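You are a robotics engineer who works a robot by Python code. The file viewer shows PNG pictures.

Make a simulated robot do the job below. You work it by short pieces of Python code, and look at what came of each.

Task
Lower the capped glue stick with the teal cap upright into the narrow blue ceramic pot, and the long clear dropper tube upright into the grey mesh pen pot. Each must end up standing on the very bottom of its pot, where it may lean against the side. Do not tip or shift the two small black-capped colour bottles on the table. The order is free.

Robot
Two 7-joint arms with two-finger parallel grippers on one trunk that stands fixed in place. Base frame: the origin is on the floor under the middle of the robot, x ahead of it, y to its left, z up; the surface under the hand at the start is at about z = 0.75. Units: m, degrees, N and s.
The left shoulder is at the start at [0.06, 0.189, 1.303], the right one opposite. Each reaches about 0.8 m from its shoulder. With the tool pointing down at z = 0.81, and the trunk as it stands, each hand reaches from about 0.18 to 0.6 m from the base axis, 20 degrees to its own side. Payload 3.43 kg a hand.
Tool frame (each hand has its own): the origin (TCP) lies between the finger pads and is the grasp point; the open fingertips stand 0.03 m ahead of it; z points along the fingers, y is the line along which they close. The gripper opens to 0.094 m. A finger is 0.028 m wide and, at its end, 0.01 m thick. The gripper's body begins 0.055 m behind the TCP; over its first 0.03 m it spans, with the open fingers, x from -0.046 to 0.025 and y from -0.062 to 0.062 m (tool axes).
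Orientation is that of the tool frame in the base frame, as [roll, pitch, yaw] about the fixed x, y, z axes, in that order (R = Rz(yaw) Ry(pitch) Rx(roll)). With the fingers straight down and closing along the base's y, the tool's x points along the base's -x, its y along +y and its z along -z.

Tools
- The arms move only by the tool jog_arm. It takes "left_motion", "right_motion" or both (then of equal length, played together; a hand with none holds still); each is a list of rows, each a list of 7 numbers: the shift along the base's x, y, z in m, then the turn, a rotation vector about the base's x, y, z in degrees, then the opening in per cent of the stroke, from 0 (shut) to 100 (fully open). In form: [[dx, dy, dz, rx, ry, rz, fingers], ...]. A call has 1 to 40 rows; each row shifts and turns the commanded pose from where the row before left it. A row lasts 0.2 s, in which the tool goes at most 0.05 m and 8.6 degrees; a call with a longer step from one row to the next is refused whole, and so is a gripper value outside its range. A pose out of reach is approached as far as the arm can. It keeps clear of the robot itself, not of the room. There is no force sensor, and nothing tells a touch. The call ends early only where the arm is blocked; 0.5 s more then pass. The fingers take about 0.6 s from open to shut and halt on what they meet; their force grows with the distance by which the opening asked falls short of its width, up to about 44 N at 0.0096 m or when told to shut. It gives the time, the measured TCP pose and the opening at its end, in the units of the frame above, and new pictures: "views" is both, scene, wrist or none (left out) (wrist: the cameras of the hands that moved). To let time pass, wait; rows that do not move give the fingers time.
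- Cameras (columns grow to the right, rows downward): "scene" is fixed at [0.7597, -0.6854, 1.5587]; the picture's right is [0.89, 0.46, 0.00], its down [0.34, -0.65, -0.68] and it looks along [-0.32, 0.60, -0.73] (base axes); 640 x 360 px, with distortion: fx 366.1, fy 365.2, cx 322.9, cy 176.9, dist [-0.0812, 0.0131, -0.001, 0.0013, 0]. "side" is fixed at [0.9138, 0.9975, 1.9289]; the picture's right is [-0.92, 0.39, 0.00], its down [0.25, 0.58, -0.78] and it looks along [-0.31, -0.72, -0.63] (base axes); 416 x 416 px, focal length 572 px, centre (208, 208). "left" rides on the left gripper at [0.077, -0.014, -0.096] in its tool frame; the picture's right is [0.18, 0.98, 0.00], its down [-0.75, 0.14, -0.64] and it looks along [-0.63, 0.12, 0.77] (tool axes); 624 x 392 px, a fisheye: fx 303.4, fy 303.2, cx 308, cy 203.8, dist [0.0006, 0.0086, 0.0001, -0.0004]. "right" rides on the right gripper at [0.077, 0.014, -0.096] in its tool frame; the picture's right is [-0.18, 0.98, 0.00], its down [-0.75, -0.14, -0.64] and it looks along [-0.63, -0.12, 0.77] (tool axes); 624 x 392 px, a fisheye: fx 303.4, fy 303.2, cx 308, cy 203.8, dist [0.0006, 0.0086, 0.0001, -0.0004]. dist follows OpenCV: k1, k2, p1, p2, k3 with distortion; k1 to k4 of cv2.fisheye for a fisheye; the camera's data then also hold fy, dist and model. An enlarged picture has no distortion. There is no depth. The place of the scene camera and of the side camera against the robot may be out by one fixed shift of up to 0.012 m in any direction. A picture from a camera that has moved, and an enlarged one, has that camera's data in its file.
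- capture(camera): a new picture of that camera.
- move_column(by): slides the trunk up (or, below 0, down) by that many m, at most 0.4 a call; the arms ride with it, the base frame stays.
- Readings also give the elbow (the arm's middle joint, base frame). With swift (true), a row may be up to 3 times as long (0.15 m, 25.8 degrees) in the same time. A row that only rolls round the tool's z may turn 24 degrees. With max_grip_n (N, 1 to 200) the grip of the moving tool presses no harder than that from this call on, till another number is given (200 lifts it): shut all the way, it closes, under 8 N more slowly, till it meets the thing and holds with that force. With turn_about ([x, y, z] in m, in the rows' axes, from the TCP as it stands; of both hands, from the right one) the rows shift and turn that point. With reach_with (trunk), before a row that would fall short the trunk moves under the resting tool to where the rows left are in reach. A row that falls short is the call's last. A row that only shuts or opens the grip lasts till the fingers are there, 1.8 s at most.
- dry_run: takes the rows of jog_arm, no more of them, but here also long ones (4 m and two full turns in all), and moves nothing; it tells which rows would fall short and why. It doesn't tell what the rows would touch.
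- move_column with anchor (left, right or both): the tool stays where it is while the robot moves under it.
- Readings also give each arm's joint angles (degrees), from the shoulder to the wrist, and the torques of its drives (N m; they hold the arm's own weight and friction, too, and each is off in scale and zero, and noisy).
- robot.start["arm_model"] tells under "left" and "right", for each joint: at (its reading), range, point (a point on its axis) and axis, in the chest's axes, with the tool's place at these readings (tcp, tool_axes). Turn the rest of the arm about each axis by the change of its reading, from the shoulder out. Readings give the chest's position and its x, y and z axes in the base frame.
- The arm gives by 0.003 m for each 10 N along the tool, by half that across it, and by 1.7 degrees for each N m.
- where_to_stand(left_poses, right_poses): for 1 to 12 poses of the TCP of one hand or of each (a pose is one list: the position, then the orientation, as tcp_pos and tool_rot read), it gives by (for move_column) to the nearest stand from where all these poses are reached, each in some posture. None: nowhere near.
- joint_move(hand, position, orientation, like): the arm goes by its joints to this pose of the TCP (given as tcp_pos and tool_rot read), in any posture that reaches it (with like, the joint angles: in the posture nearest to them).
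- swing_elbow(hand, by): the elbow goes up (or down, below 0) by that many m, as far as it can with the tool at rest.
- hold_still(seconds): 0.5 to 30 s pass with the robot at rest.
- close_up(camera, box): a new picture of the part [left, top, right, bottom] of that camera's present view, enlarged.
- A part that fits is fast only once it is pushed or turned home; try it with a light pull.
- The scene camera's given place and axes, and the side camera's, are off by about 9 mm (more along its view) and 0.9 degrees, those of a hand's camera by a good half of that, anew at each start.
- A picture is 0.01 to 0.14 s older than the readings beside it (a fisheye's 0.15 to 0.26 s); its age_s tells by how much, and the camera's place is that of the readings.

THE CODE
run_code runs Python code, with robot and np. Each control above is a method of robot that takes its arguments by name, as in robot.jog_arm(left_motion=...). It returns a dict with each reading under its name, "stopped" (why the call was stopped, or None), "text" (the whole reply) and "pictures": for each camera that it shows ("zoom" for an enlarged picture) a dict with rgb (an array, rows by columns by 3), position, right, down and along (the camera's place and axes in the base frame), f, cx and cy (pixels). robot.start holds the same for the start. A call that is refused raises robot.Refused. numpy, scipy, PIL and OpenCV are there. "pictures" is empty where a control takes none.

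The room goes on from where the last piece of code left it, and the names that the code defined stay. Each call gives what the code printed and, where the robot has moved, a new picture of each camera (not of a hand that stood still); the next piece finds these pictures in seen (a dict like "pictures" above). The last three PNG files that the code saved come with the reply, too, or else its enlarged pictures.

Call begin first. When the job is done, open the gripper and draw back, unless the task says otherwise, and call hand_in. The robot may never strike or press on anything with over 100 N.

Request:
begin()

```text
The code runs in /workdir/runs/start0.
clock: 0.0
left_tcp_pos: [0.4075, 0.0681, 1.1165]
left_tool_rot: [179.9, -0.1, -179.9]
left_finger_gap: 0.0942
left_joint angles: [-19.0, 24.6, 18.6, 106.7, 0.1, 30.0, 18.9]
left_joint torques: [0.35, -7.63, -5.9, -5.12, 0.03, -0.08, 0.05]
left_elbow: [0.2487, 0.1237, 1.5413]
right_tcp_pos: [0.4841, -0.2781, 1.1074]
right_tool_rot: [-179.9, -0.1, 179.9]
right_finger_gap: 0.0939
right_joint angles: [11.7, 36.1, 14.0, 92.0, 0.0, 37.8, -11.7]
right_joint torques: [-0.07, -13.69, -9.46, -3.32, -0.09, -0.23, 0.18]
right_elbow: [0.2938, -0.238, 1.5061]
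trunk travel left (down, up): [-0.875, 0.115]
chest position: [0.0026, -0.0003, 1.3023]
chest axes: [[1.0, -0.0002, -0.0019], [0.0002, 1.0, 0.0006], [0.0019, -0.0006, 1.0]]
at 0 s; pictures: scene, right, left, side
```

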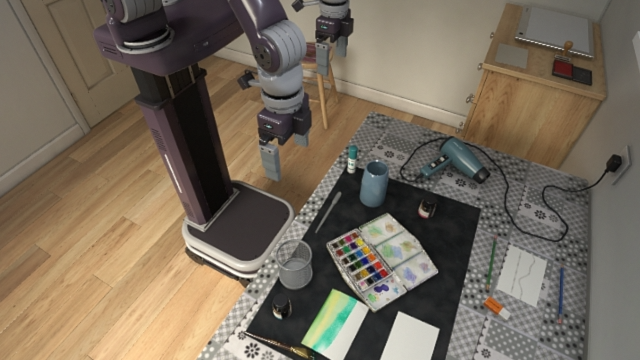

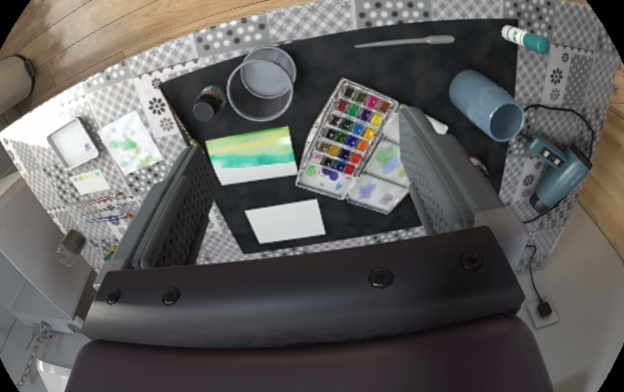

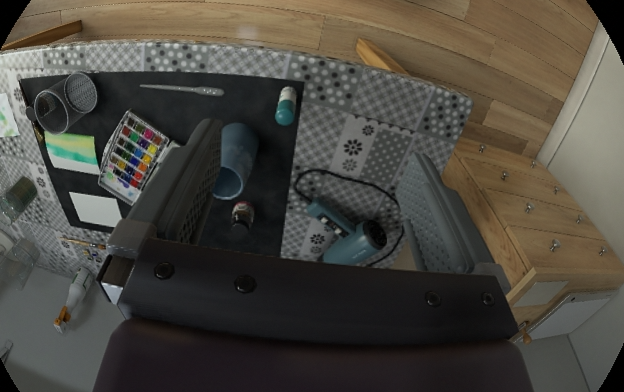

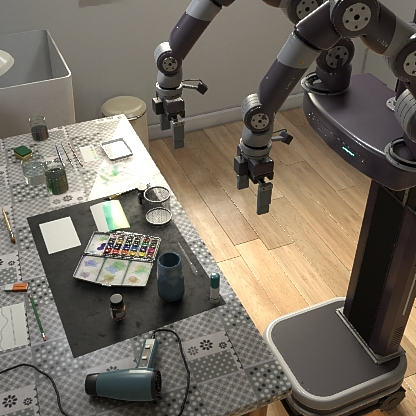

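```python
import json
print(robot.start.keys())
for k,p in robot.start['pictures'].items():
    print(k,{a:(b if a!='rgb' else b.shape) for a,b in p.items()})
print(robot.start['arm_model'])
r=robot.close_up(camera='scene',box=[300,130,420,240])
print({a:(b if a!='rgb' else b.shape) for a,b in r['pictures']['zoom'].items()})
r=robot.close_up(camera='side',box=[130,230,240,330])
r=robot.close_up(camera='scene',box=[250,220,350,330])
```

```text
dict_keys(['stopped', 'text', 'clock', 'left_tcp_pos', 'left_tool_rot', 'left_finger_gap', 'left_joint angles', 'left_joint torques', 'left_elbow', 'right_tcp_pos', 'right_tool_rot', 'right_finger_gap', 'right_joint angles', 'right_joint torques', 'right_elbow', 'trunk travel left (down, up)', 'chest position', 'chest axes', 'pictures', 'arm_model'])
scene {'position': array([ 0.7597, -0.6854,  1.5587]), 'right': array([0.8854, 0.4648, 0.    ]), 'down': array([ 0.3406, -0.6488, -0.6804]), 'along': array([-0.3163,  0.6025, -0.7328]), 'f': 366.1, 'cx': 322.9, 'cy': 176.9, 'fy': 365.2, 'dist': array([-0.0812,  0.0131, -0.001 ,  0.0013,  0.    ]), 'model': 'radial', 'age_s': 0.118, 'rgb': (360, 640, 3)}
right {'position': array([ 0.4077, -0.2643,  1.2037]), 'right': array([0.1847, 0.9828, 0.001 ]), 'down': array([ 0.7536, -0.1423,  0.6417]), 'along': array([ 0.6309, -0.1178, -0.7669]), 'f': 303.4, 'cx': 308.0, 'cy': 203.8, 'fy': 303.2, 'dist': array([ 0.0006,  0.0086,  0.0001, -0.0004]), 'model': 'fisheye', 'age_s': 0.227, 'rgb': (392, 624, 3)}
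left {'position': array([0.3312, 0.0541, 1.2123]), 'right': array([-0.1815,  0.9834,  0.0011]), 'down': array([0.7545, 0.1384, 0.6416]), 'along': array([ 0.6308,  0.1172, -0.7671]), 'f': 303.4, 'cx': 308.0, 'cy': 203.8, 'fy': 303.2, 'dist': array([ 0.0006,  0.0086,  0.0001, -0.0004]), 'model': 'fisheye', 'age_s': 0.201, 'rgb': (392, 624, 3)}
side {'position': array([0.9138, 0.9975, 1.9289]), 'right': array([-0.9199,  0.3922,  0.    ]), 'down': array([ 0.2456,  0.576 , -0.7797]), 'along': array([-0.3058, -0.7172, -0.6261]), 'f': 571.5, 'cx': 208.0, 'cy': 208.0, 'age_s': 0.058, 'rgb': (416, 416, 3)}
{'left': {'at': [-18.98, 24.64, 18.57, 106.72, 0.05, 30.01, 18.91], 'range': [[-129.0, 129.0], [-18.0, 155.0], [-26.0, 95.0], [2.0, 147.0], [-164.0, 164.0], [-115.0, 55.0], [-172.0, 172.0]], 'point': [[0.0577, 0.1896, -0.0996], [0.0575, 0.1896, 0.0004], [0.1199, 0.1682, 0.1448], [0.2464, 0.1247, 0.2371], [0.3159, 0.1008, 0.1797], [0.4033, 0.0707, 0.0207], [0.4035, 0.0706, -0.0493]], 'axis': [[-0.0019, 0.0006, 1.0], [0.3253, 0.9456, 0.0], [0.3253, 0.9456, 0.0], [0.3253, 0.9456, 0.0], [-0.4753, 0.1635, 0.8645], [0.3245, 0.9459, -0.0004], [-0.0027, 0.0014, 1.0]], 'slides': [False, False, False, False, False, False, False], 'tcp': [0.4039, 0.0704, -0.1843], 'tool_axes': [[-1.0, 0.0004, -0.0027], [0.0004, 1.0, -0.0014], [0.0027, -0.0014, -1.0]]}, 'right': {'at': [11.74, 36.09, 14.02, 92.03, -0.01, 37.81, -11.72], 'range': [[-129.0, 129.0], [-18.0, 155.0], [-26.0, 95.0], [2.0, 147.0], [-164.0, 164.0], [-115.0, 55.0], [-172.0, 172.0]], 'point': [[0.0577, -0.1881, -0.0994], [0.0575, -0.188, 0.0006], [0.1489, -0.207, 0.1291], [0.2898, -0.2362, 0.2046], [0.3687, -0.2526, 0.1577], [0.4794, -0.2757, 0.0127], [0.4796, -0.2757, -0.0573]], 'axis': [[0.0019, -0.0006, -1.0], [0.2034, 0.9791, -0.0002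], [0.2034, 0.9791, -0.0002], [0.2034, 0.9791, -0.0002], [0.6023, -0.1253, -0.7884], [0.2033, 0.9791, -0.0003], [0.0027, -0.0009, -1.0]], 'slides': [False, False, False, False, False, False, False], 'tcp': [0.48, -0.2758, -0.1923], 'tool_axes': [[-1.0, 0.0002, -0.0027], [0.0002, 1.0, -0.0009], [0.0027, -0.0009, -1.0]]}}
{'position': array([ 0.7597, -0.6854,  1.5587]), 'right': array([0.8854, 0.4648, 0.    ]), 'down': array([ 0.3406, -0.6488, -0.6804]), 'along': array([-0.3163,  0.6025, -0.7328]), 'f': 1180.5, 'cx': 199.3, 'cy': 152.5, 'age_s': 0.118, 'rgb': (358, 640, 3)}
at 0 s; pictures: 002_zoom.png, 003_zoom.png, 004_zoom.png
```

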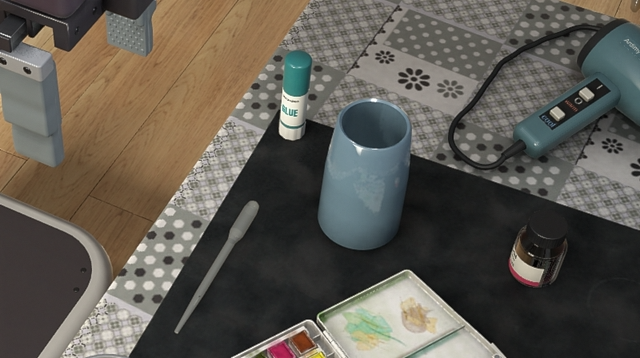

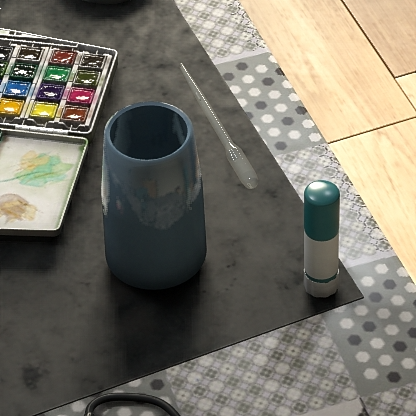

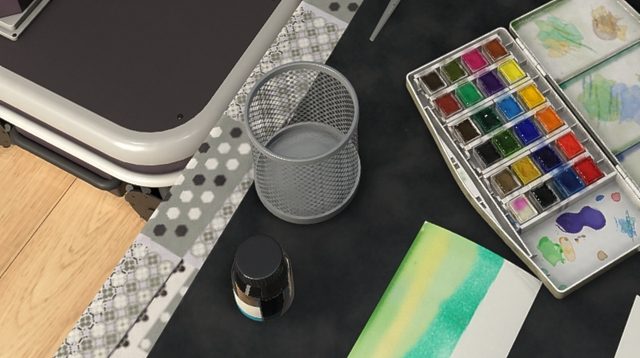

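```python
import cv2
from PIL import Image
from scipy.spatial.transform import Rotation as Rot
def ray(p,u,v):
    m=p.get('model')
    if m=='fisheye':
        K=np.array([[p['f'],0,p['cx']],[0,p['fy'],p['cy']],[0,0,1]])
        xd=(u-p['cx'])/p['f']; yd=(v-p['cy'])/p['fy']
        td=np.hypot(xd,yd); k=p['dist']; t=td
        for i in range(20):
            t=td/(1+k[0]*t**2+k[1]*t**4+k[2]*t**6+k[3]*t**8)
        s=np.sin(t)/max(td,1e-9)
        c=np.array([xd*s,yd*s,np.cos(t)])
    elif m=='radial':
        K=np.array([[p['f'],0,p['cx']],[0,p['fy'],p['cy']],[0,0,1]])
        x,y=cv2.undistortPoints(np.array([[[u,v]]],float),K,np.array(p['dist']))[0,0]
        c=np.array([x,y,1])
    else:
        c=np.array([(u-p['cx'])/p['f'],(v-p['cy'])/p.get('fy',p['f']),1])
    d=c[0]*np.array(p['right'])+c[1]*np.array(p['down'])+c[2]*np.array(p['along'])
    return np.array(p['position']),d/np.linalg.norm(d)
def proj(p,X):
    X=np.atleast_2d(X)-p['position']
    c=np.stack([X@p['right'],X@p['down'],X@p['along']],1)
    m=p.get('model')
    if m=='fisheye':
        r=np.hypot(c[:,0],c[:,1]); t=np.arctan2(r,c[:,2]); k=p['dist']
        td=t*(1+k[0]*t**2+k[1]*t**4+k[2]*t**6+k[3]*t**8)
        return np.stack([p['cx']+p['f']*td*c[:,0]/r,p['cy']+p['fy']*td*c[:,1]/r],1)
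    if m=='radial':
        K=np.array([[p['f'],0,p['cx']],[0,p['fy'],p['cy']],[0,0,1]])
        return cv2.projectPoints(c,np.zeros(3),np.zeros(3),K,np.array(p['dist']))[0][:,0]
    return np.stack([p['cx']+p['f']*c[:,0]/c[:,2],p['cy']+p.get('fy',p['f'])*c[:,1]/c[:,2]],1)
def onz(p,u,v,z):
    o,d=ray(p,u,v); return o+d*(z-o[2])/d[2]
def tri(*obs):
    A=np.zeros((3,3));b=np.zeros(3);R=[ray(*o) for o in obs]
    for o,d in R:
        M=np.eye(3)-np.outer(d,d);A+=M;b+=M@o
    X=np.linalg.solve(A,b)
    return X.round(4),[round(float(np.linalg.norm(np.cross(X-o,d))),4) for o,d in R]
def zoom(cam,box):
    return robot.close_up(camera=cam,box=box)['pictures']['zoom']
np.set_printoptions(precision=4,suppress=True)
S0=robot.start['pictures']
zL=zoom('left',[130,60,330,250])
zR=zoom('right',[340,5,570,160])
zR2=zoom('right',[180,30,320,140])
```

```text
at 0 s; pictures: 005_zoom.png, 006_zoom.png, 007_zoom.png
```

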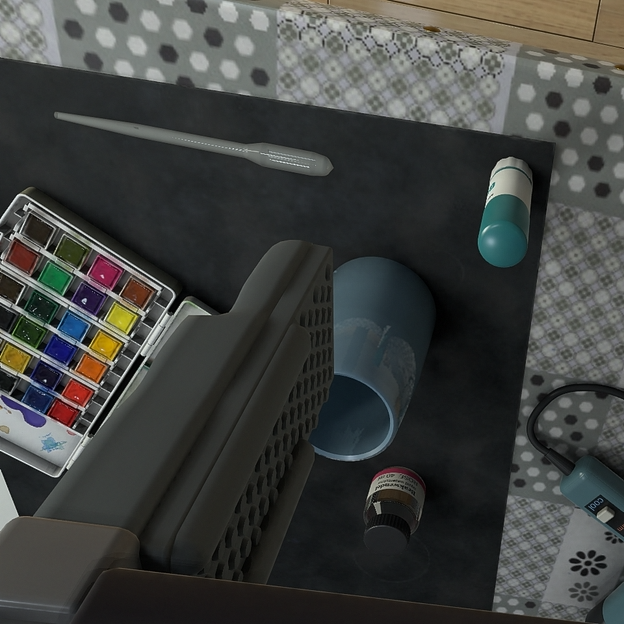

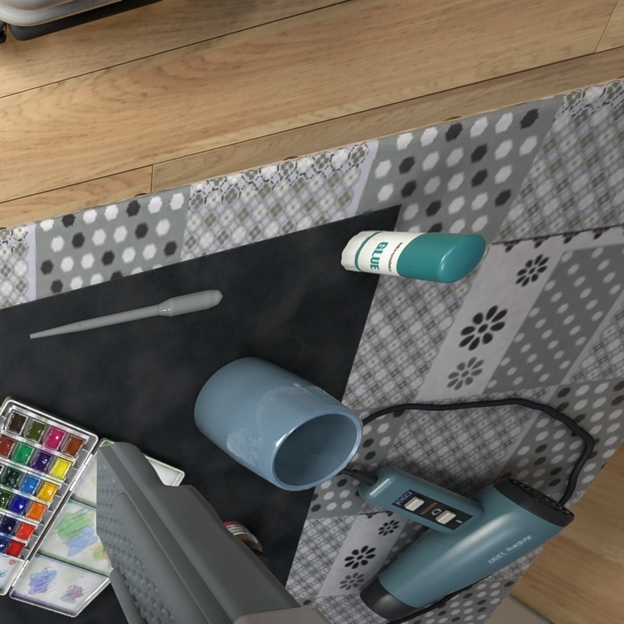

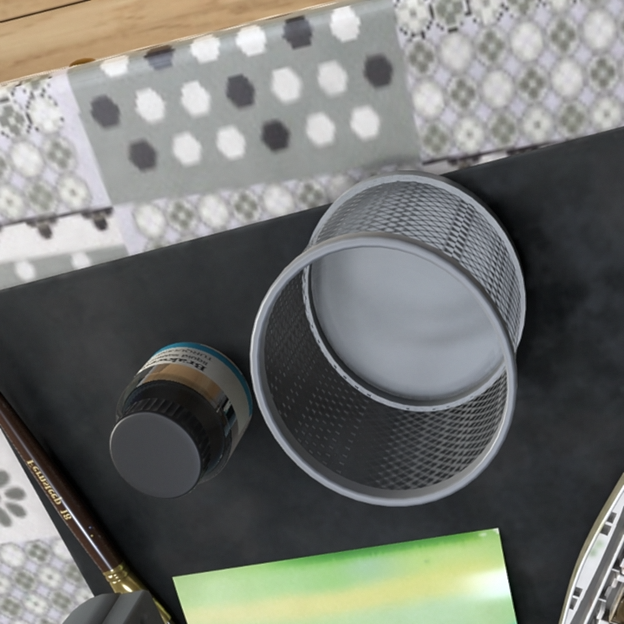

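```python
zS=zoom('scene',[300,130,420,240]); zD=zoom('side',[130,230,240,330]); zS2=zoom('scene',[250,220,350,330])
print('tip',tri((zL,55,115),(zR,31,336)),tri((zS,177,333),(zD,181,63)),tri((zL,55,115),(zR,31,336),(zS,177,333),(zD,181,63)))
print('bulb end',tri((zL,333,167),(zR,223,296)),tri((zS,255,202),(zD,254,188)))
print('mat corner',tri((zL,553,142),(zR,400,204)),tri((zL,553,142),(zR,400,204),(zD,363,298)))
print('glue top',tri((zL,502,246),(zR,472,254)),tri((zS,298,58),(zD,321,190)))
print('glue bot',tri((zL,512,170),(zR,352,252)),tri((zS,291,131),(zD,320,287)))
print('pot top',tri((zL,347,417),(zR,317,451)),tri((zS,374,123),(zD,148,131)))
print('mesh top',tri((zR2,383,368),(zS2,302,111)))
print('mesh bot',tri((zR2,414,290),(zS2,307,172)))
for z in (0.75,):
  print(onz(zL,55,115,z),onz(zR,31,336,z),onz(zS,177,333,z),onz(zD,181,63,z))
```

```text
tip (array([ 0.5049, -0.2081,  0.7417]), [0.0039, 0.0039]) (array([ 0.4944, -0.2183,  0.7683]), [0.0001, 0.0001]) (array([ 0.4966, -0.2101,  0.7642]), [0.0143, 0.0018, 0.0066, 0.0087])
bulb end (array([ 0.503 , -0.0505,  0.7498]), [0.0036, 0.0036]) (array([ 0.4918, -0.0664,  0.769 ]), [0.0019, 0.0019])
mat corner (array([0.4677, 0.0737, 0.7434]), [0.0038, 0.0038]) (array([0.4634, 0.0656, 0.7628]), [0.0084, 0.0064, 0.0043])
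glue top (array([0.4894, 0.0529, 0.8467]), [0.0041, 0.0041]) (array([0.4817, 0.0329, 0.8554]), [0.0014, 0.0014])
glue bot (array([0.4922, 0.0529, 0.7357]), [0.002, 0.002]) (array([0.4813, 0.0352, 0.7596]), [0.0028, 0.0028])
pot top (array([ 0.5947, -0.0171,  0.8665]), [0.0027, 0.0027]) (array([ 0.58  , -0.0395,  0.8855]), [0.0025, 0.0025])
mesh top (array([ 0.5083, -0.3423,  0.8533]), [0.0008, 0.0008])
mesh bot (array([ 0.508 , -0.3428,  0.7672]), [0.0016, 0.0016])
[ 0.5058 -0.2031  0.75  ] [ 0.4993 -0.2102  0.75  ] [ 0.4882 -0.2075  0.75  ] [ 0.4879 -0.2374  0.75  ]
at 0 s; pictures: 008_zoom.png, 009_zoom.png, 010_zoom.png
```

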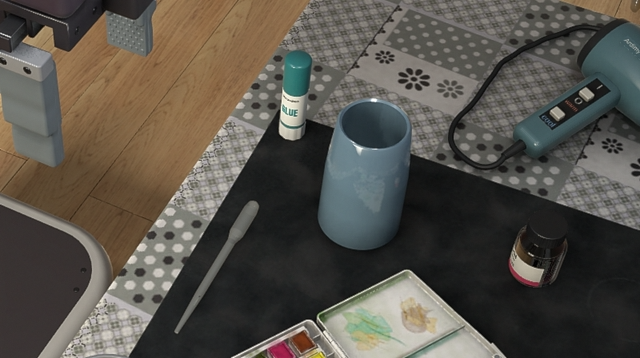

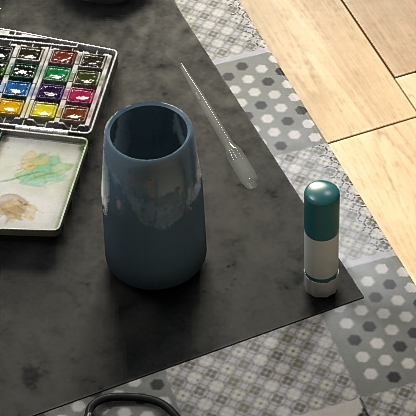

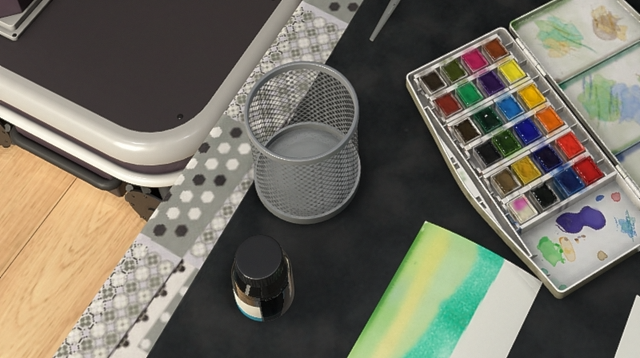

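```python
ST={k:v for k,v in robot.start.items() if k!='pictures'}
GRIP={'left':100,'right':100}
def upd(r):
    for k,v in r.items():
        if k!='pictures': ST[k]=v
    if r.get('stopped'): print('STOPPED',r['stopped'])
    return r
def pose(h):
    return np.array(ST[h+'_tcp_pos'],float),Rot.from_euler('xyz',ST[h+'_tool_rot'],degrees=True)
RD=Rot.from_euler('xyz',[180,0,180],degrees=True)
def rv(x,y,z): return Rot.from_rotvec([x,y,z],degrees=True)
def rows_to(h,pos=None,R=None,g=None,step=0.03,ang=6,frm=None):
    p0,R0=frm if frm else pose(h)
    d=np.zeros(3) if pos is None else np.array(pos)-p0
    w=np.zeros(3) if R is None else (R*R0.inv()).as_rotvec(degrees=True)
    n=int(max(1,np.ceil(np.linalg.norm(d)/step),np.ceil(np.linalg.norm(w)/ang)))
    g=GRIP[h] if g is None else g
    return [[*map(float,d/n),*map(float,w/n),float(g)] for i in range(n)]
def jog(h,rows,**k):
    r=None
    for i in range(0,len(rows),40):
        r=upd(robot.jog_arm(**{h+'_motion':rows[i:i+40]},**k))
        GRIP[h]=rows[min(i+39,len(rows)-1)][6]
        if r.get('stopped'): break
    return r
def goto(h,pos=None,R=None,g=None,step=0.03,ang=6,**k):
    r=jog(h,rows_to(h,pos,R,g,step,ang),**k)
    print(h,ST[h+'_tcp_pos'],ST[h+'_tool_rot'],ST[h+'_finger_gap'])
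    return r
def dry(h,wps):
    rows=[];frm=pose(h)
    for p,R in wps:
        rows+=rows_to(h,p,R,step=0.15,ang=25,frm=frm);frm=(np.array(p),R)
    r=robot.dry_run(**{h+'_motion':rows});print(r['text']);return r
VIEWS={'left':[],'right':[]}
def snap(h,keep=True):
    upd(robot.hold_still(seconds=0.5))
    p=robot.capture(camera=h)['pictures'][h]
    p['pose']=pose(h)
    if keep: VIEWS[h].append(p)
    return p
snap('left');snap('right')
W=[([0.45,0.08,1.02],RD),([0.50,0.05,1.02],rv(0,0,-40)*RD),([0.50,0.08,1.02],rv(0,0,-90)*RD),([0.48,0.12,1.0],rv(0,0,-90)*rv(0,20,0)*RD),([0.52,0.10,1.02],rv(0,0,40)*RD)]
dry('left',W)
```

```text
every row is in reach
at 1 s; pictures: scene, side
```

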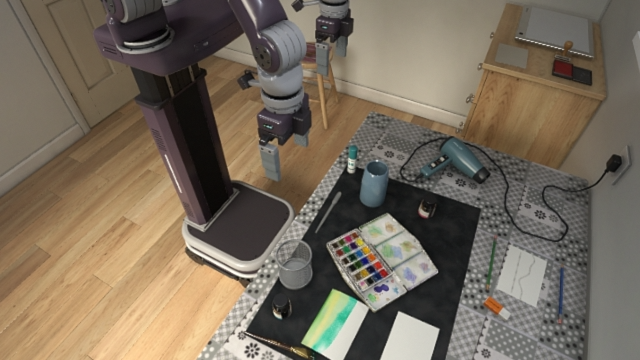

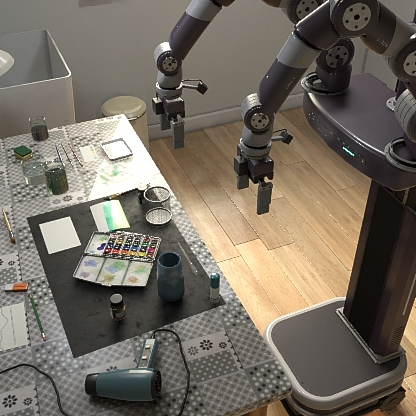

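```python
def zoom_at(h,p,X,half):
    u,v=proj(p,X)[0]; H,Wd=p['rgb'].shape[:2]
    u=min(max(u,half),Wd-half); v=min(max(v,half),H-half)
    z=zoom(h,[int(u-half),int(v-half),int(u+half),int(v+half)])
    if h in('left','right'): z['pose']=pose(h)
    return z
def sheet(ims,name,cols=3,scale=1):
    ims=[i['rgb'] if isinstance(i,dict) else i for i in ims]
    h=max(i.shape[0] for i in ims);w=max(i.shape[1] for i in ims)
    rws=(len(ims)+cols-1)//cols
    S=np.zeros((h*rws,w*cols,3),np.uint8)
    for k,i in enumerate(ims): S[k//cols*h:k//cols*h+i.shape[0],k%cols*w:k%cols*w+i.shape[1]]=i
    if scale!=1:S=cv2.resize(S,None,fx=scale,fy=scale,interpolation=cv2.INTER_AREA if scale<1 else cv2.INTER_CUBIC)
    Image.fromarray(S).save(name)
ZV={'left':[],'right':[]}
GL=np.array([0.488,0.048,0.80]);BP=np.array([0.59,-0.022,0.87])
def look(h,pts):
    p=snap(h)
    ZV[h].append([zoom_at(h,p,X,hf) for X,hf in pts])
    return p
pts=[(GL,60),(BP,60)]
look('left',pts)
for p,R in W:
    goto('left',p,R); look('left',pts)
sheet(VIEWS['left'][1:],'a.png',3)
sheet([z[0] for z in ZV['left']],'b.png',3,0.7)
sheet([z[1] for z in ZV['left']],'c.png',3,0.7)
```

```text
left [0.4512, 0.0808, 1.0179] [-180.0, -0.1, -179.9] 0.0942
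left [0.4994, 0.0503, 1.0224] [-179.8, 0.2, 139.7] 0.0942
left [0.5008, 0.0819, 1.0202] [-179.8, 0.0, 90.0] 0.0942
left [0.481, 0.1202, 0.9998] [179.5, -20.1, 90.2] 0.0942
left [0.5195, 0.0999, 1.0193] [179.9, 0.1, -140.1] 0.0942
at 16 s; pictures: scene, left, side, a.png, b.png, c.png
```

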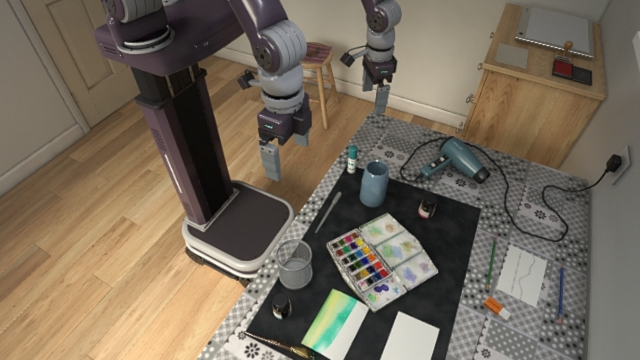

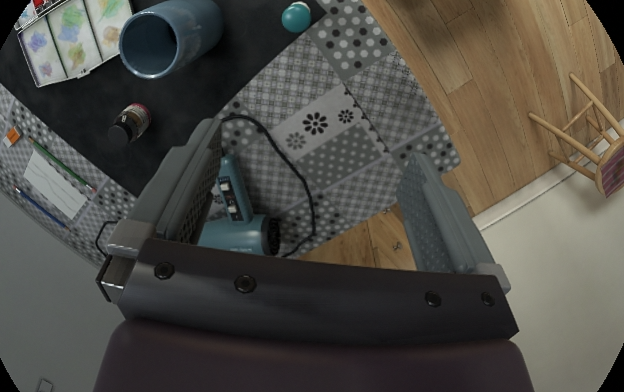

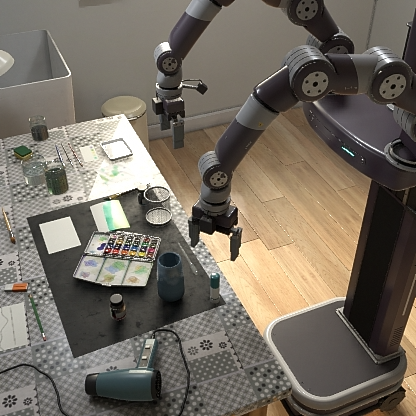

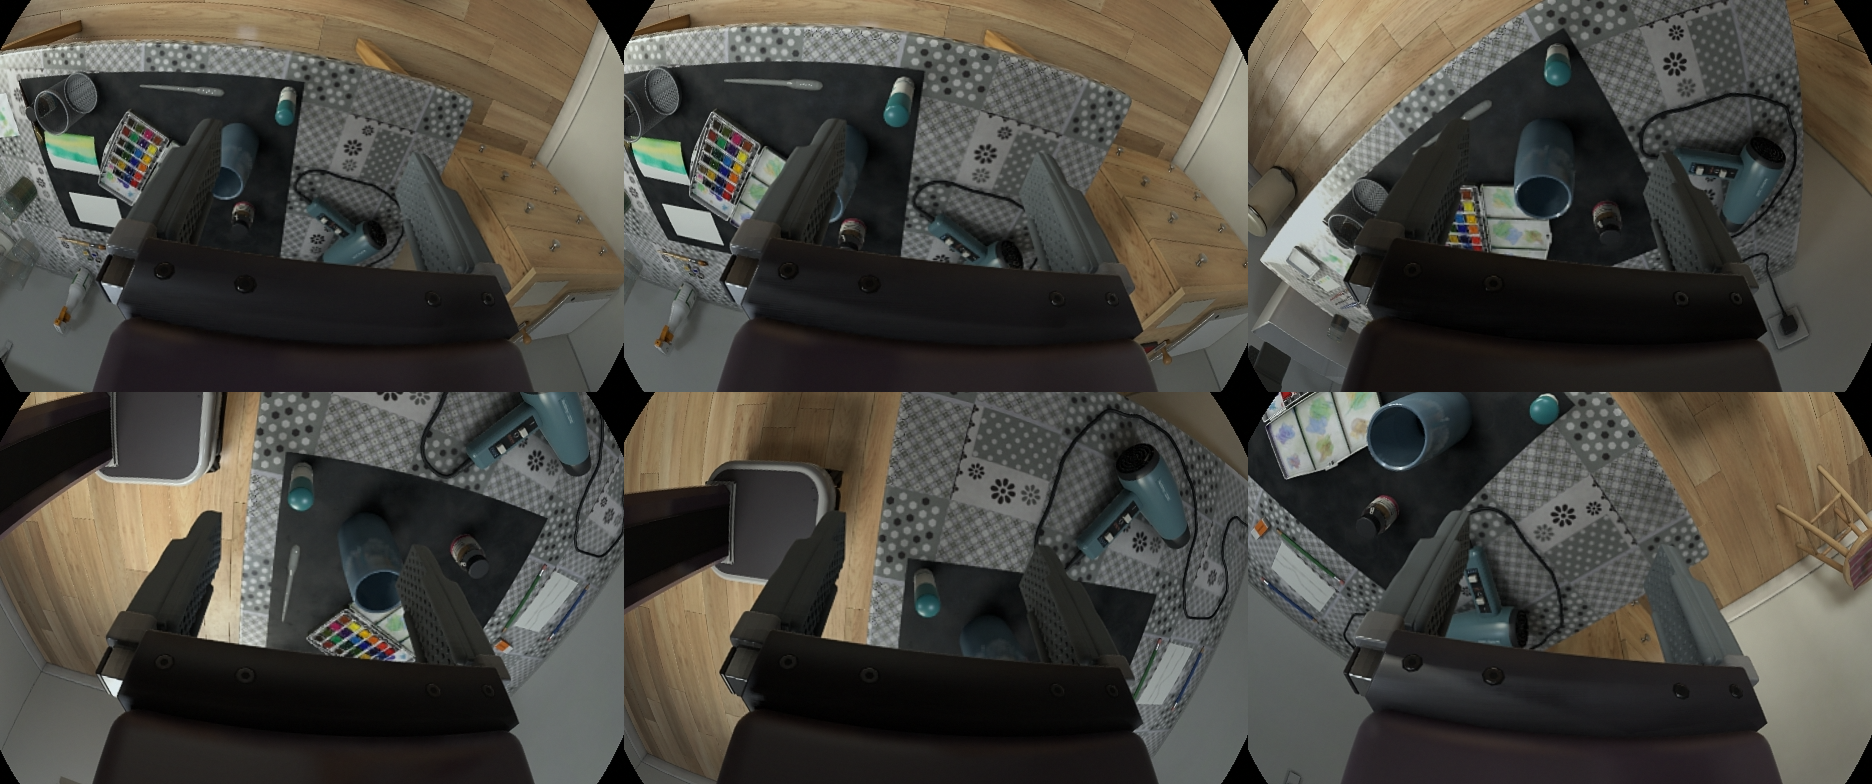

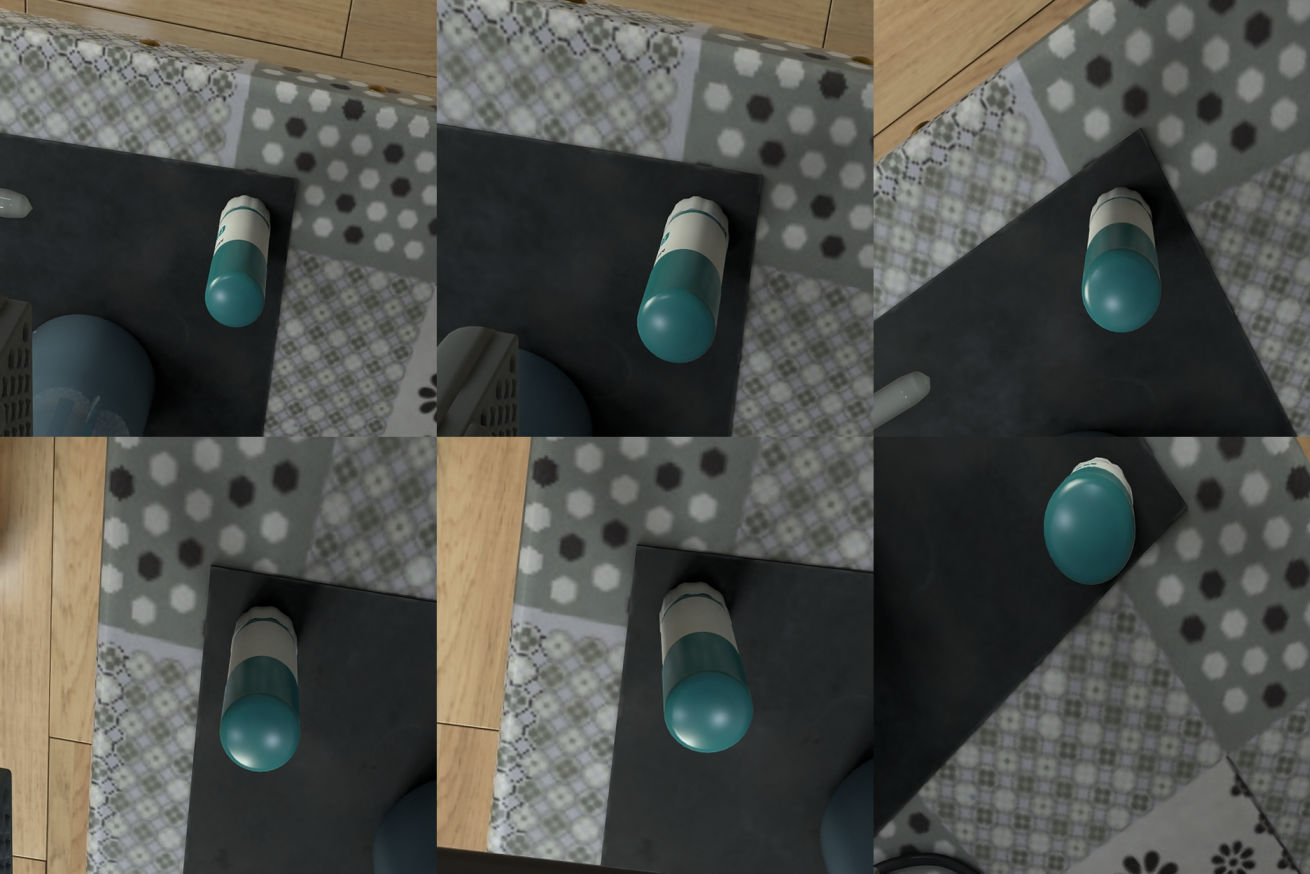

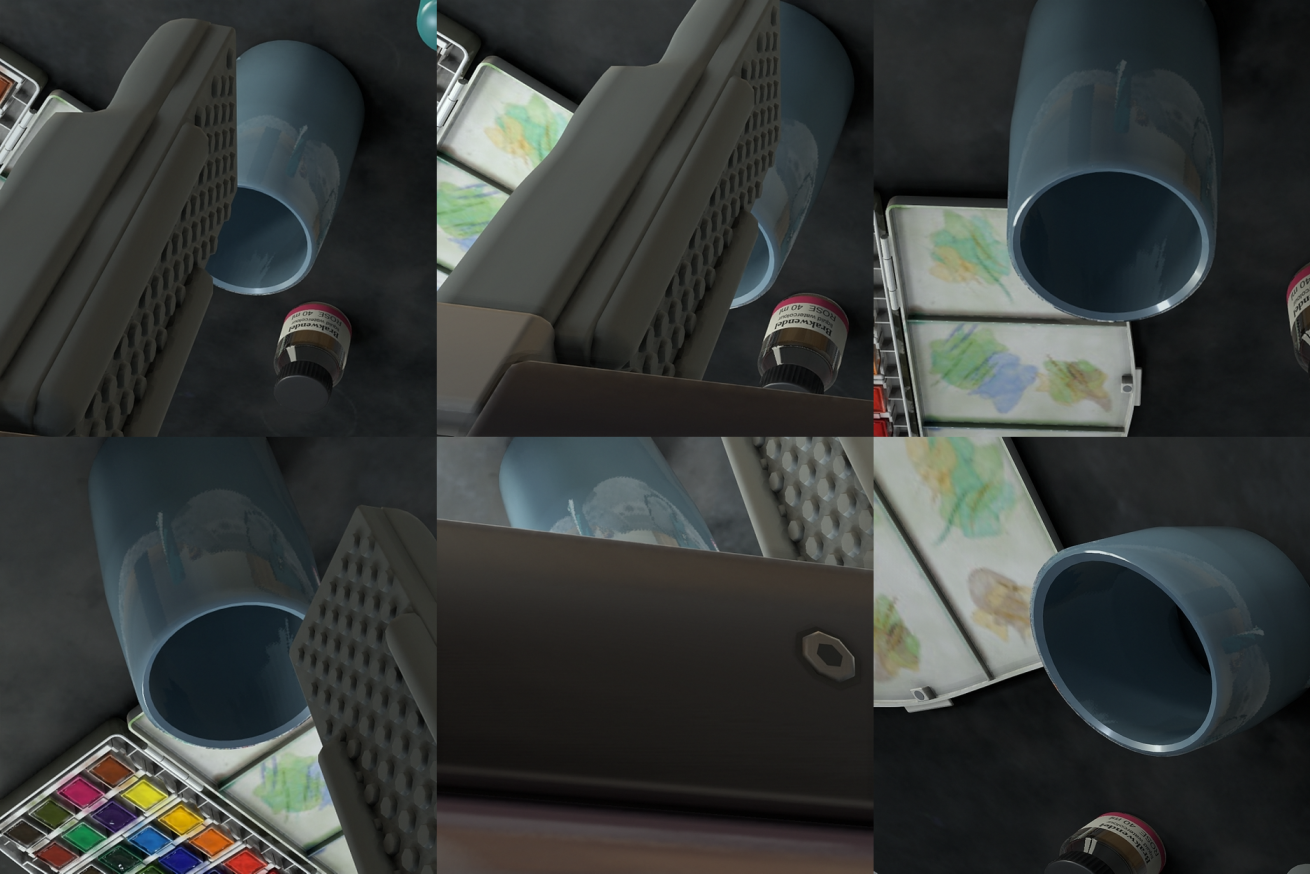

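```python
goto('left',[0.45,0.22,1.08],RD)
DR=np.array([0.50,-0.13,0.755]);MP=np.array([0.508,-0.343,0.82])
WR=[([0.46,-0.18,1.0],RD),([0.49,-0.30,1.02],rv(0,0,45)*RD),([0.50,-0.26,1.0],rv(0,0,90)*RD),([0.50,-0.30,1.0],rv(0,0,90)*rv(0,20,0)*RD),([0.48,-0.22,1.02],rv(0,0,-45)*RD),([0.50,-0.28,1.02],rv(0,0,-80)*RD),([0.52,-0.30,1.0],rv(0,20,0)*RD),([0.43,-0.25,1.02],rv(20,0,0)*RD)]
r=dry('right',WR)
if 'every row' in r['text']:
    for p,R in WR:
        goto('right',p,R); look('right',[(DR,90),(MP,80)])
    sheet(VIEWS['right'],'a.png',3)
    sheet([z[0] for z in ZV['right']],'b.png',4,0.7)
    sheet([z[1] for z in ZV['right']],'c.png',4,0.7)
```

```text
left [0.4512, 0.2204, 1.0788] [-179.8, 0.1, 179.9] 0.0942
right hand would fall short: row 17, 18 (row 17: joint 6 at its end (1 is at the shoulder); short by 0.003 m and 6.0 degrees; another posture of the arm reaches the last pose; with reach_with the robot looks for a place from which the rows are in reach)
at 18 s; pictures: scene, left, side
```

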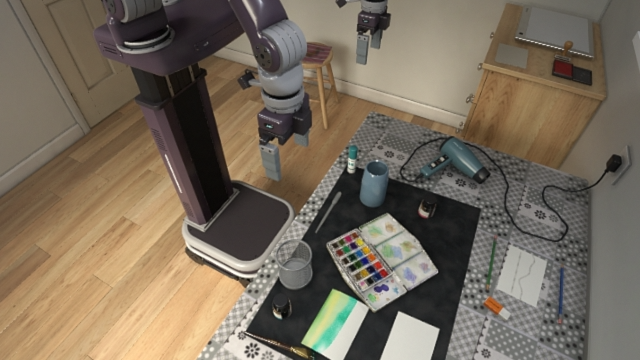

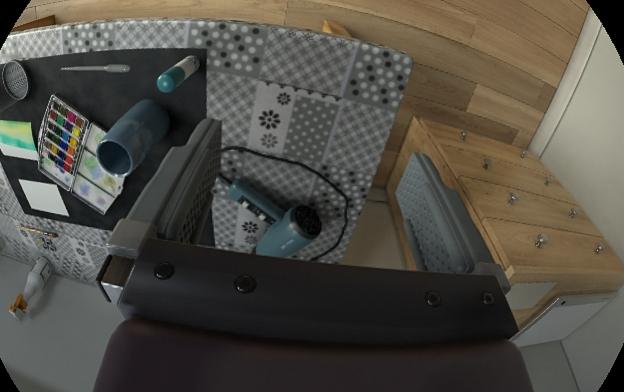

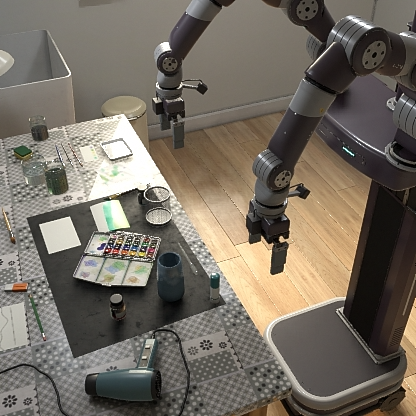

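```python
look('left',pts)
WR[6]=([0.50,-0.30,1.0],rv(0,8,0)*RD)
r=dry('right',WR)
if 'every row' in r['text']:
    for p,R in WR:
        goto('right',p,R); look('right',[(DR,90),(MP,80)])
    sheet(VIEWS['right'],'a.png',3)
    sheet([z[0] for z in ZV['right']],'b.png',4,0.7)
    sheet([z[1] for z in ZV['right']],'c.png',4,0.7)
```

```text
every row is in reach
right [0.4599, -0.1791, 1.0016] [-179.9, -0.1, 179.9] 0.0939
right [0.4883, -0.3006, 1.0192] [179.8, 0.0, -134.4] 0.0939
right [0.4994, -0.2589, 1.0007] [179.8, 0.2, -89.8] 0.0939
right [0.5007, -0.3004, 0.9994] [-179.8, -19.5, -90.1] 0.0939
right [0.4807, -0.2199, 1.0213] [-179.9, -0.1, 134.7] 0.0939
right [0.4983, -0.2809, 1.0182] [179.6, -0.1, 99.9] 0.0939
right [0.5013, -0.2988, 1.0001] [180.0, -7.7, -179.9] 0.0939
right [0.4302, -0.2485, 1.0216] [160.3, -0.1, 180.0] 0.0939
at 41 s; pictures: scene, right, side, a.png, b.png, c.png
```

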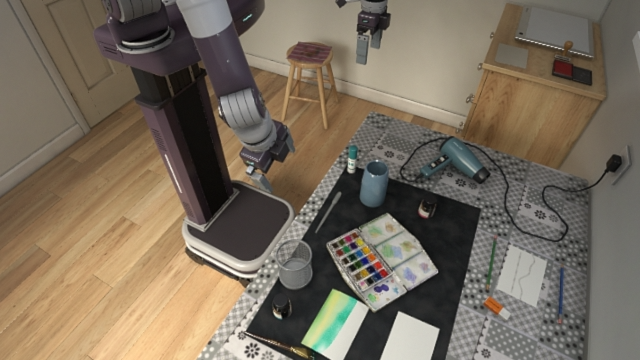

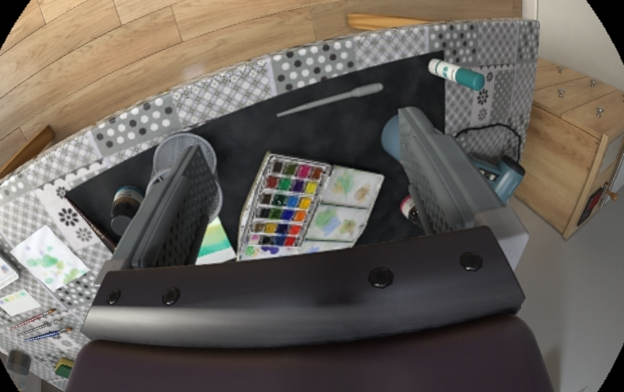

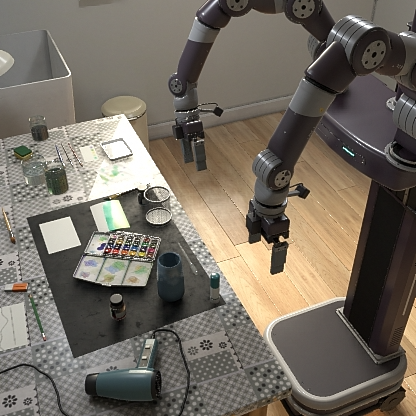

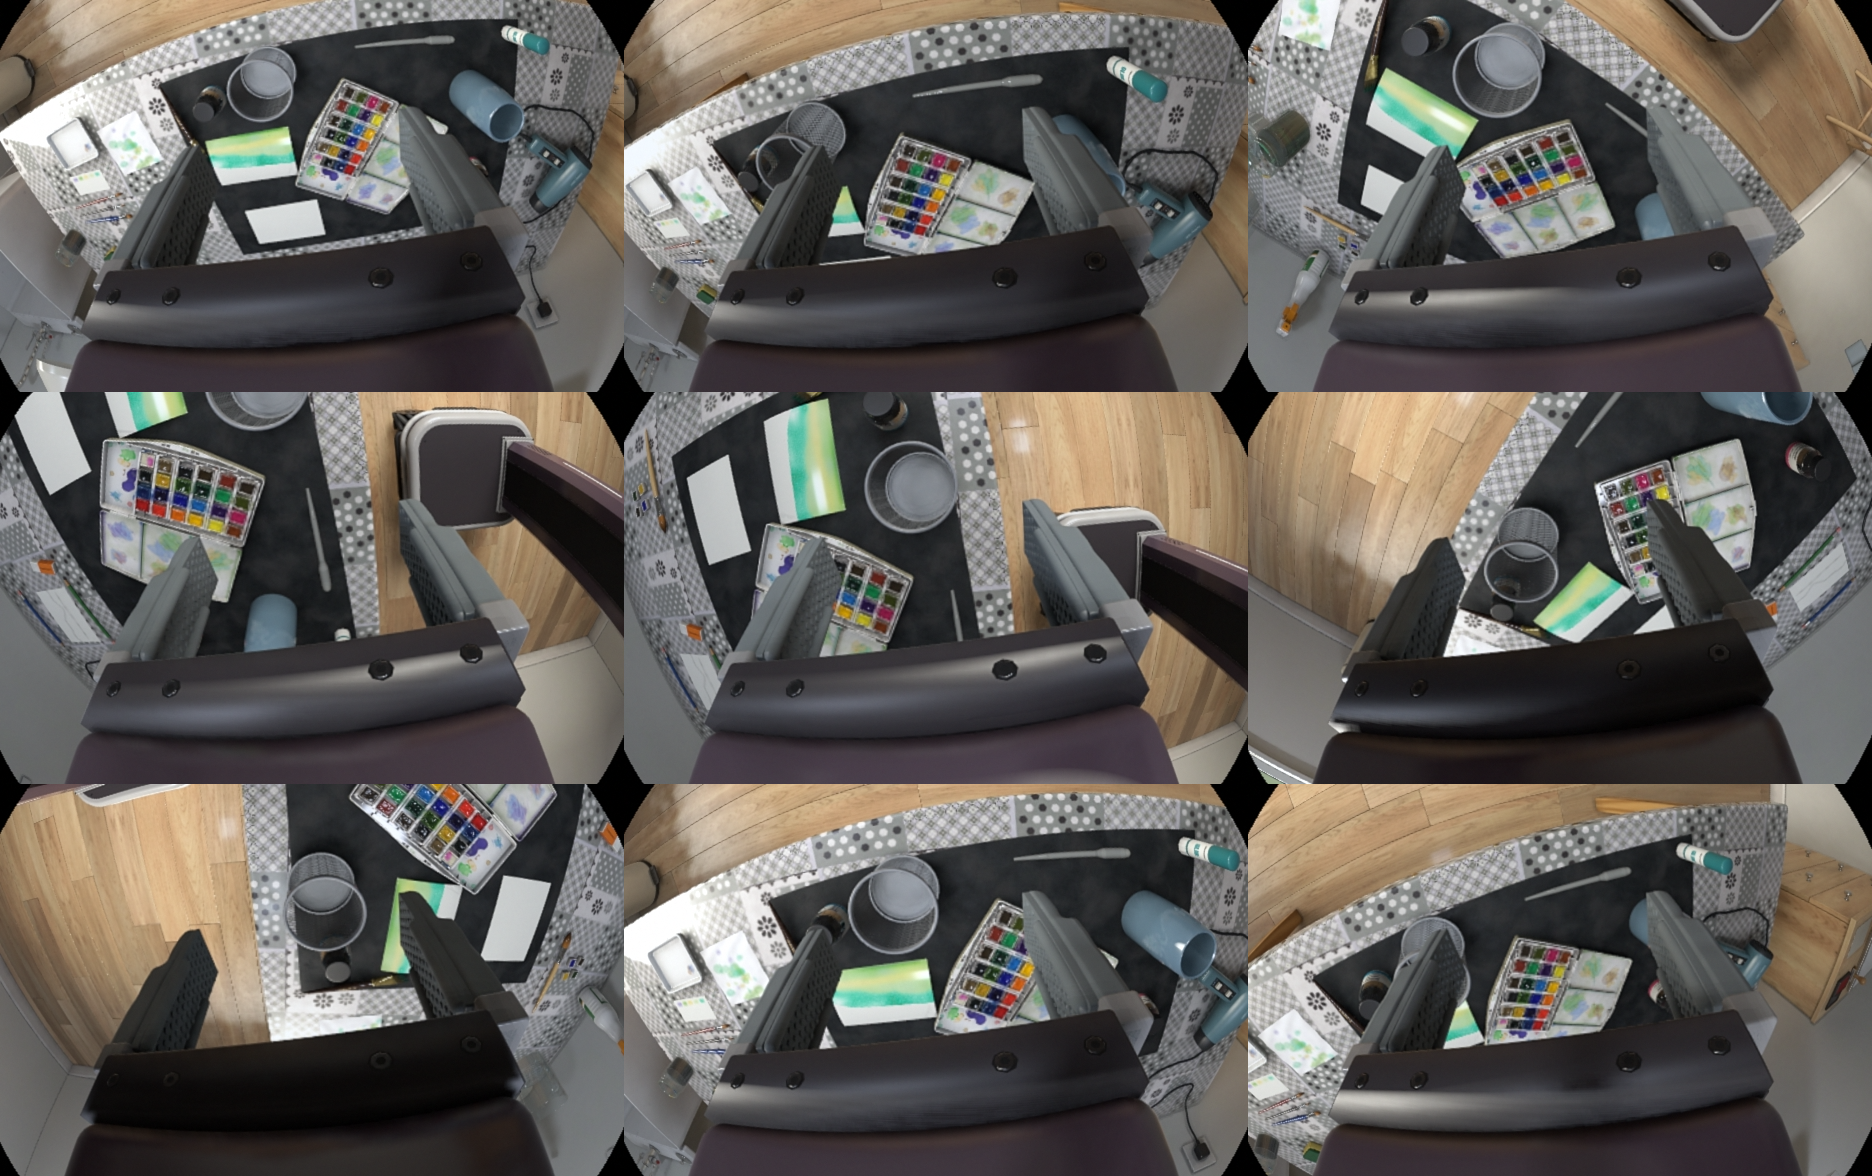

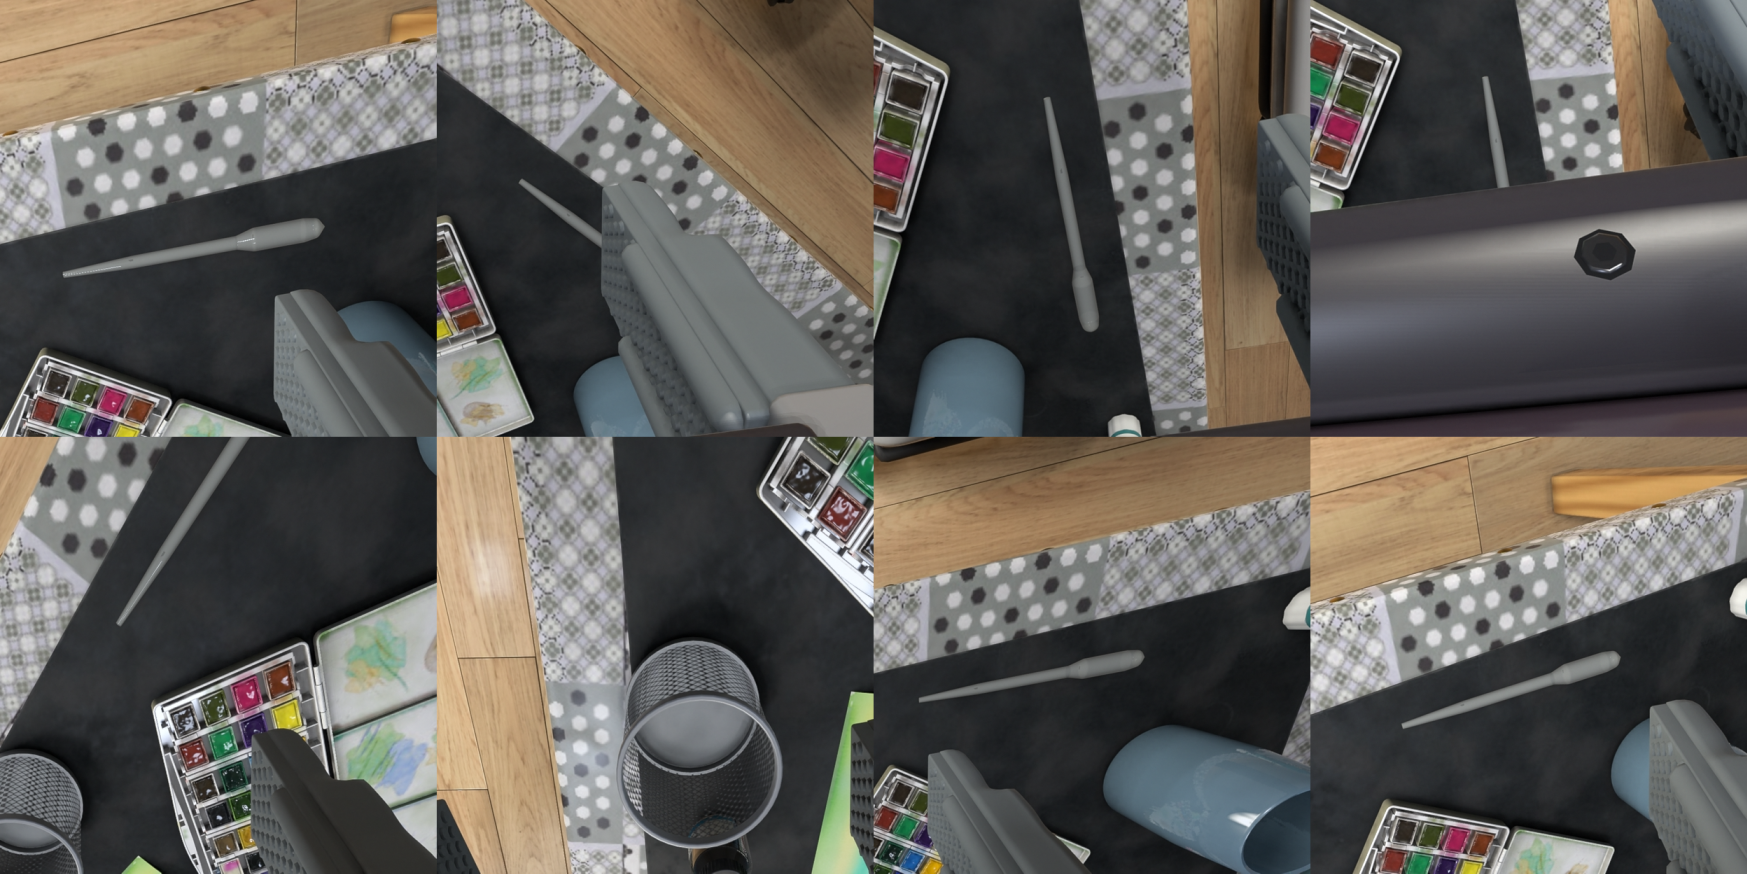

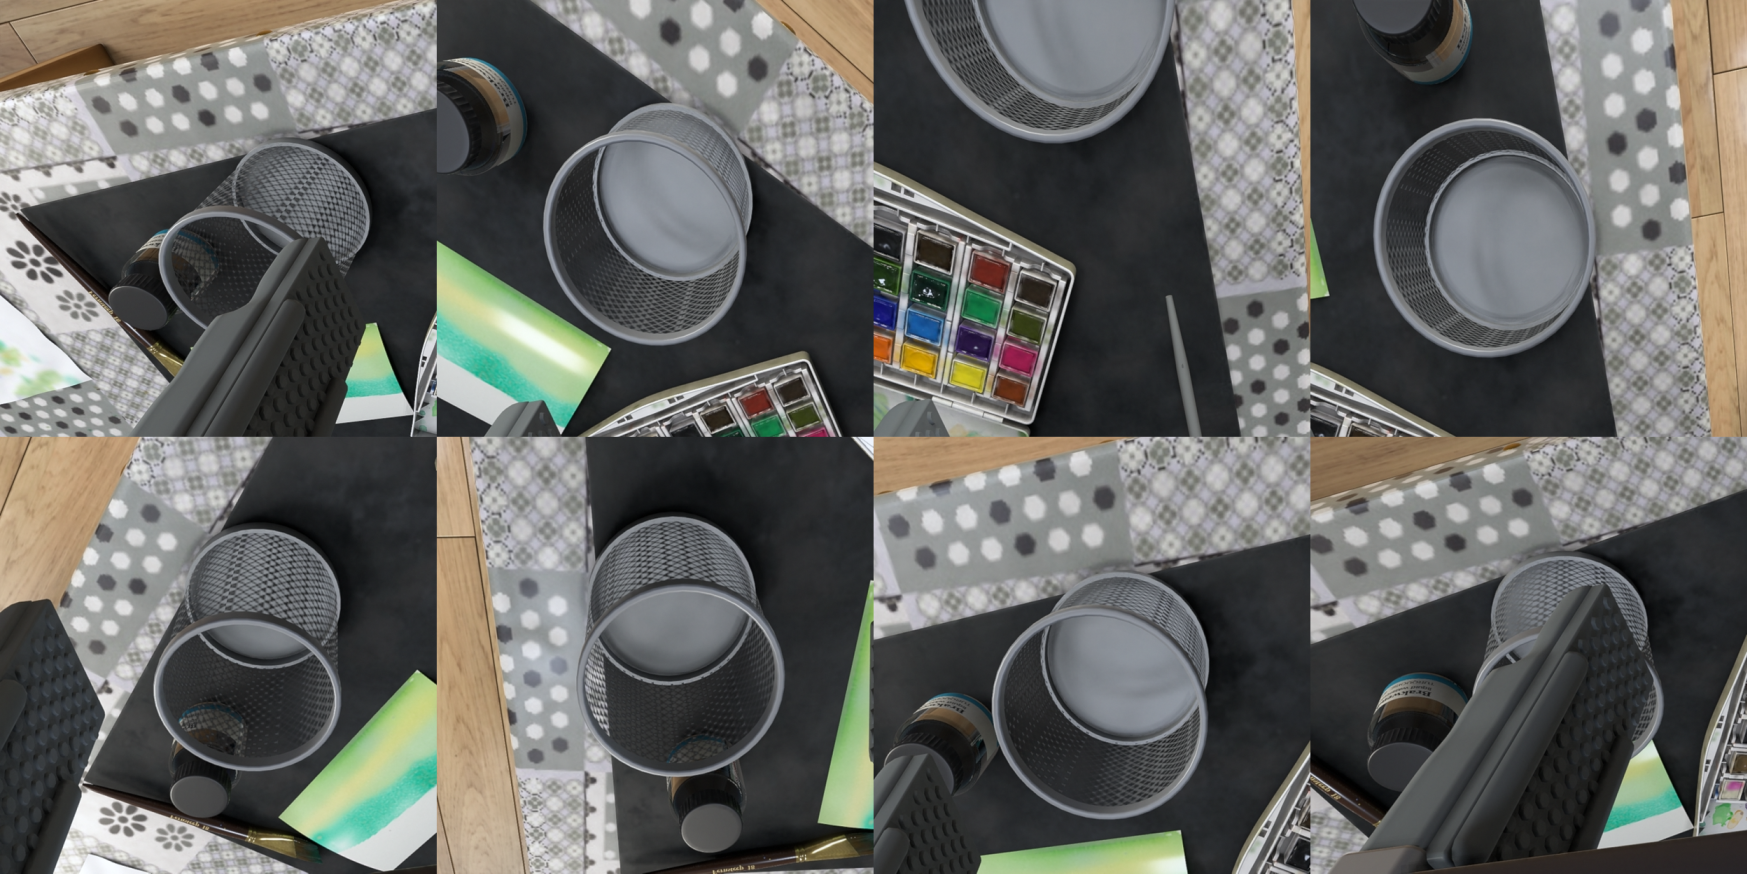

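```python
goto('right',[0.38,-0.42,1.10],RD)
W2=[([0.56,0.03,1.0],rv(0,0,-90)*rv(0,10,0)*RD),([0.60,-0.06,0.99],rv(0,0,-90)*rv(0,20,0)*RD),([0.56,-0.02,0.99],rv(0,0,-120)*rv(0,10,0)*RD),([0.52,-0.04,0.99],RD)]
r=dry('left',W2)
if 'every row' in r['text']:
    for p,R in W2:
        goto('left',p,R); look('left',pts)
    sheet(VIEWS['left'][-4:],'a.png',2)
    sheet([z[1] for z in ZV['left'][-4:]],'c.png',2)
```

```text
right [0.3787, -0.4198, 1.0997] [-180.0, 0.1, -179.8] 0.0939
left hand would fall short: row 5, 6, 7 (row 5: joint 6 at its end (1 is at the shoulder); short by 0.083 m and 8.0 degrees; another posture of the arm reaches the last pose; with reach_with the robot looks for a place from which the rows are in reach)
at 44 s; pictures: scene, right, side
```

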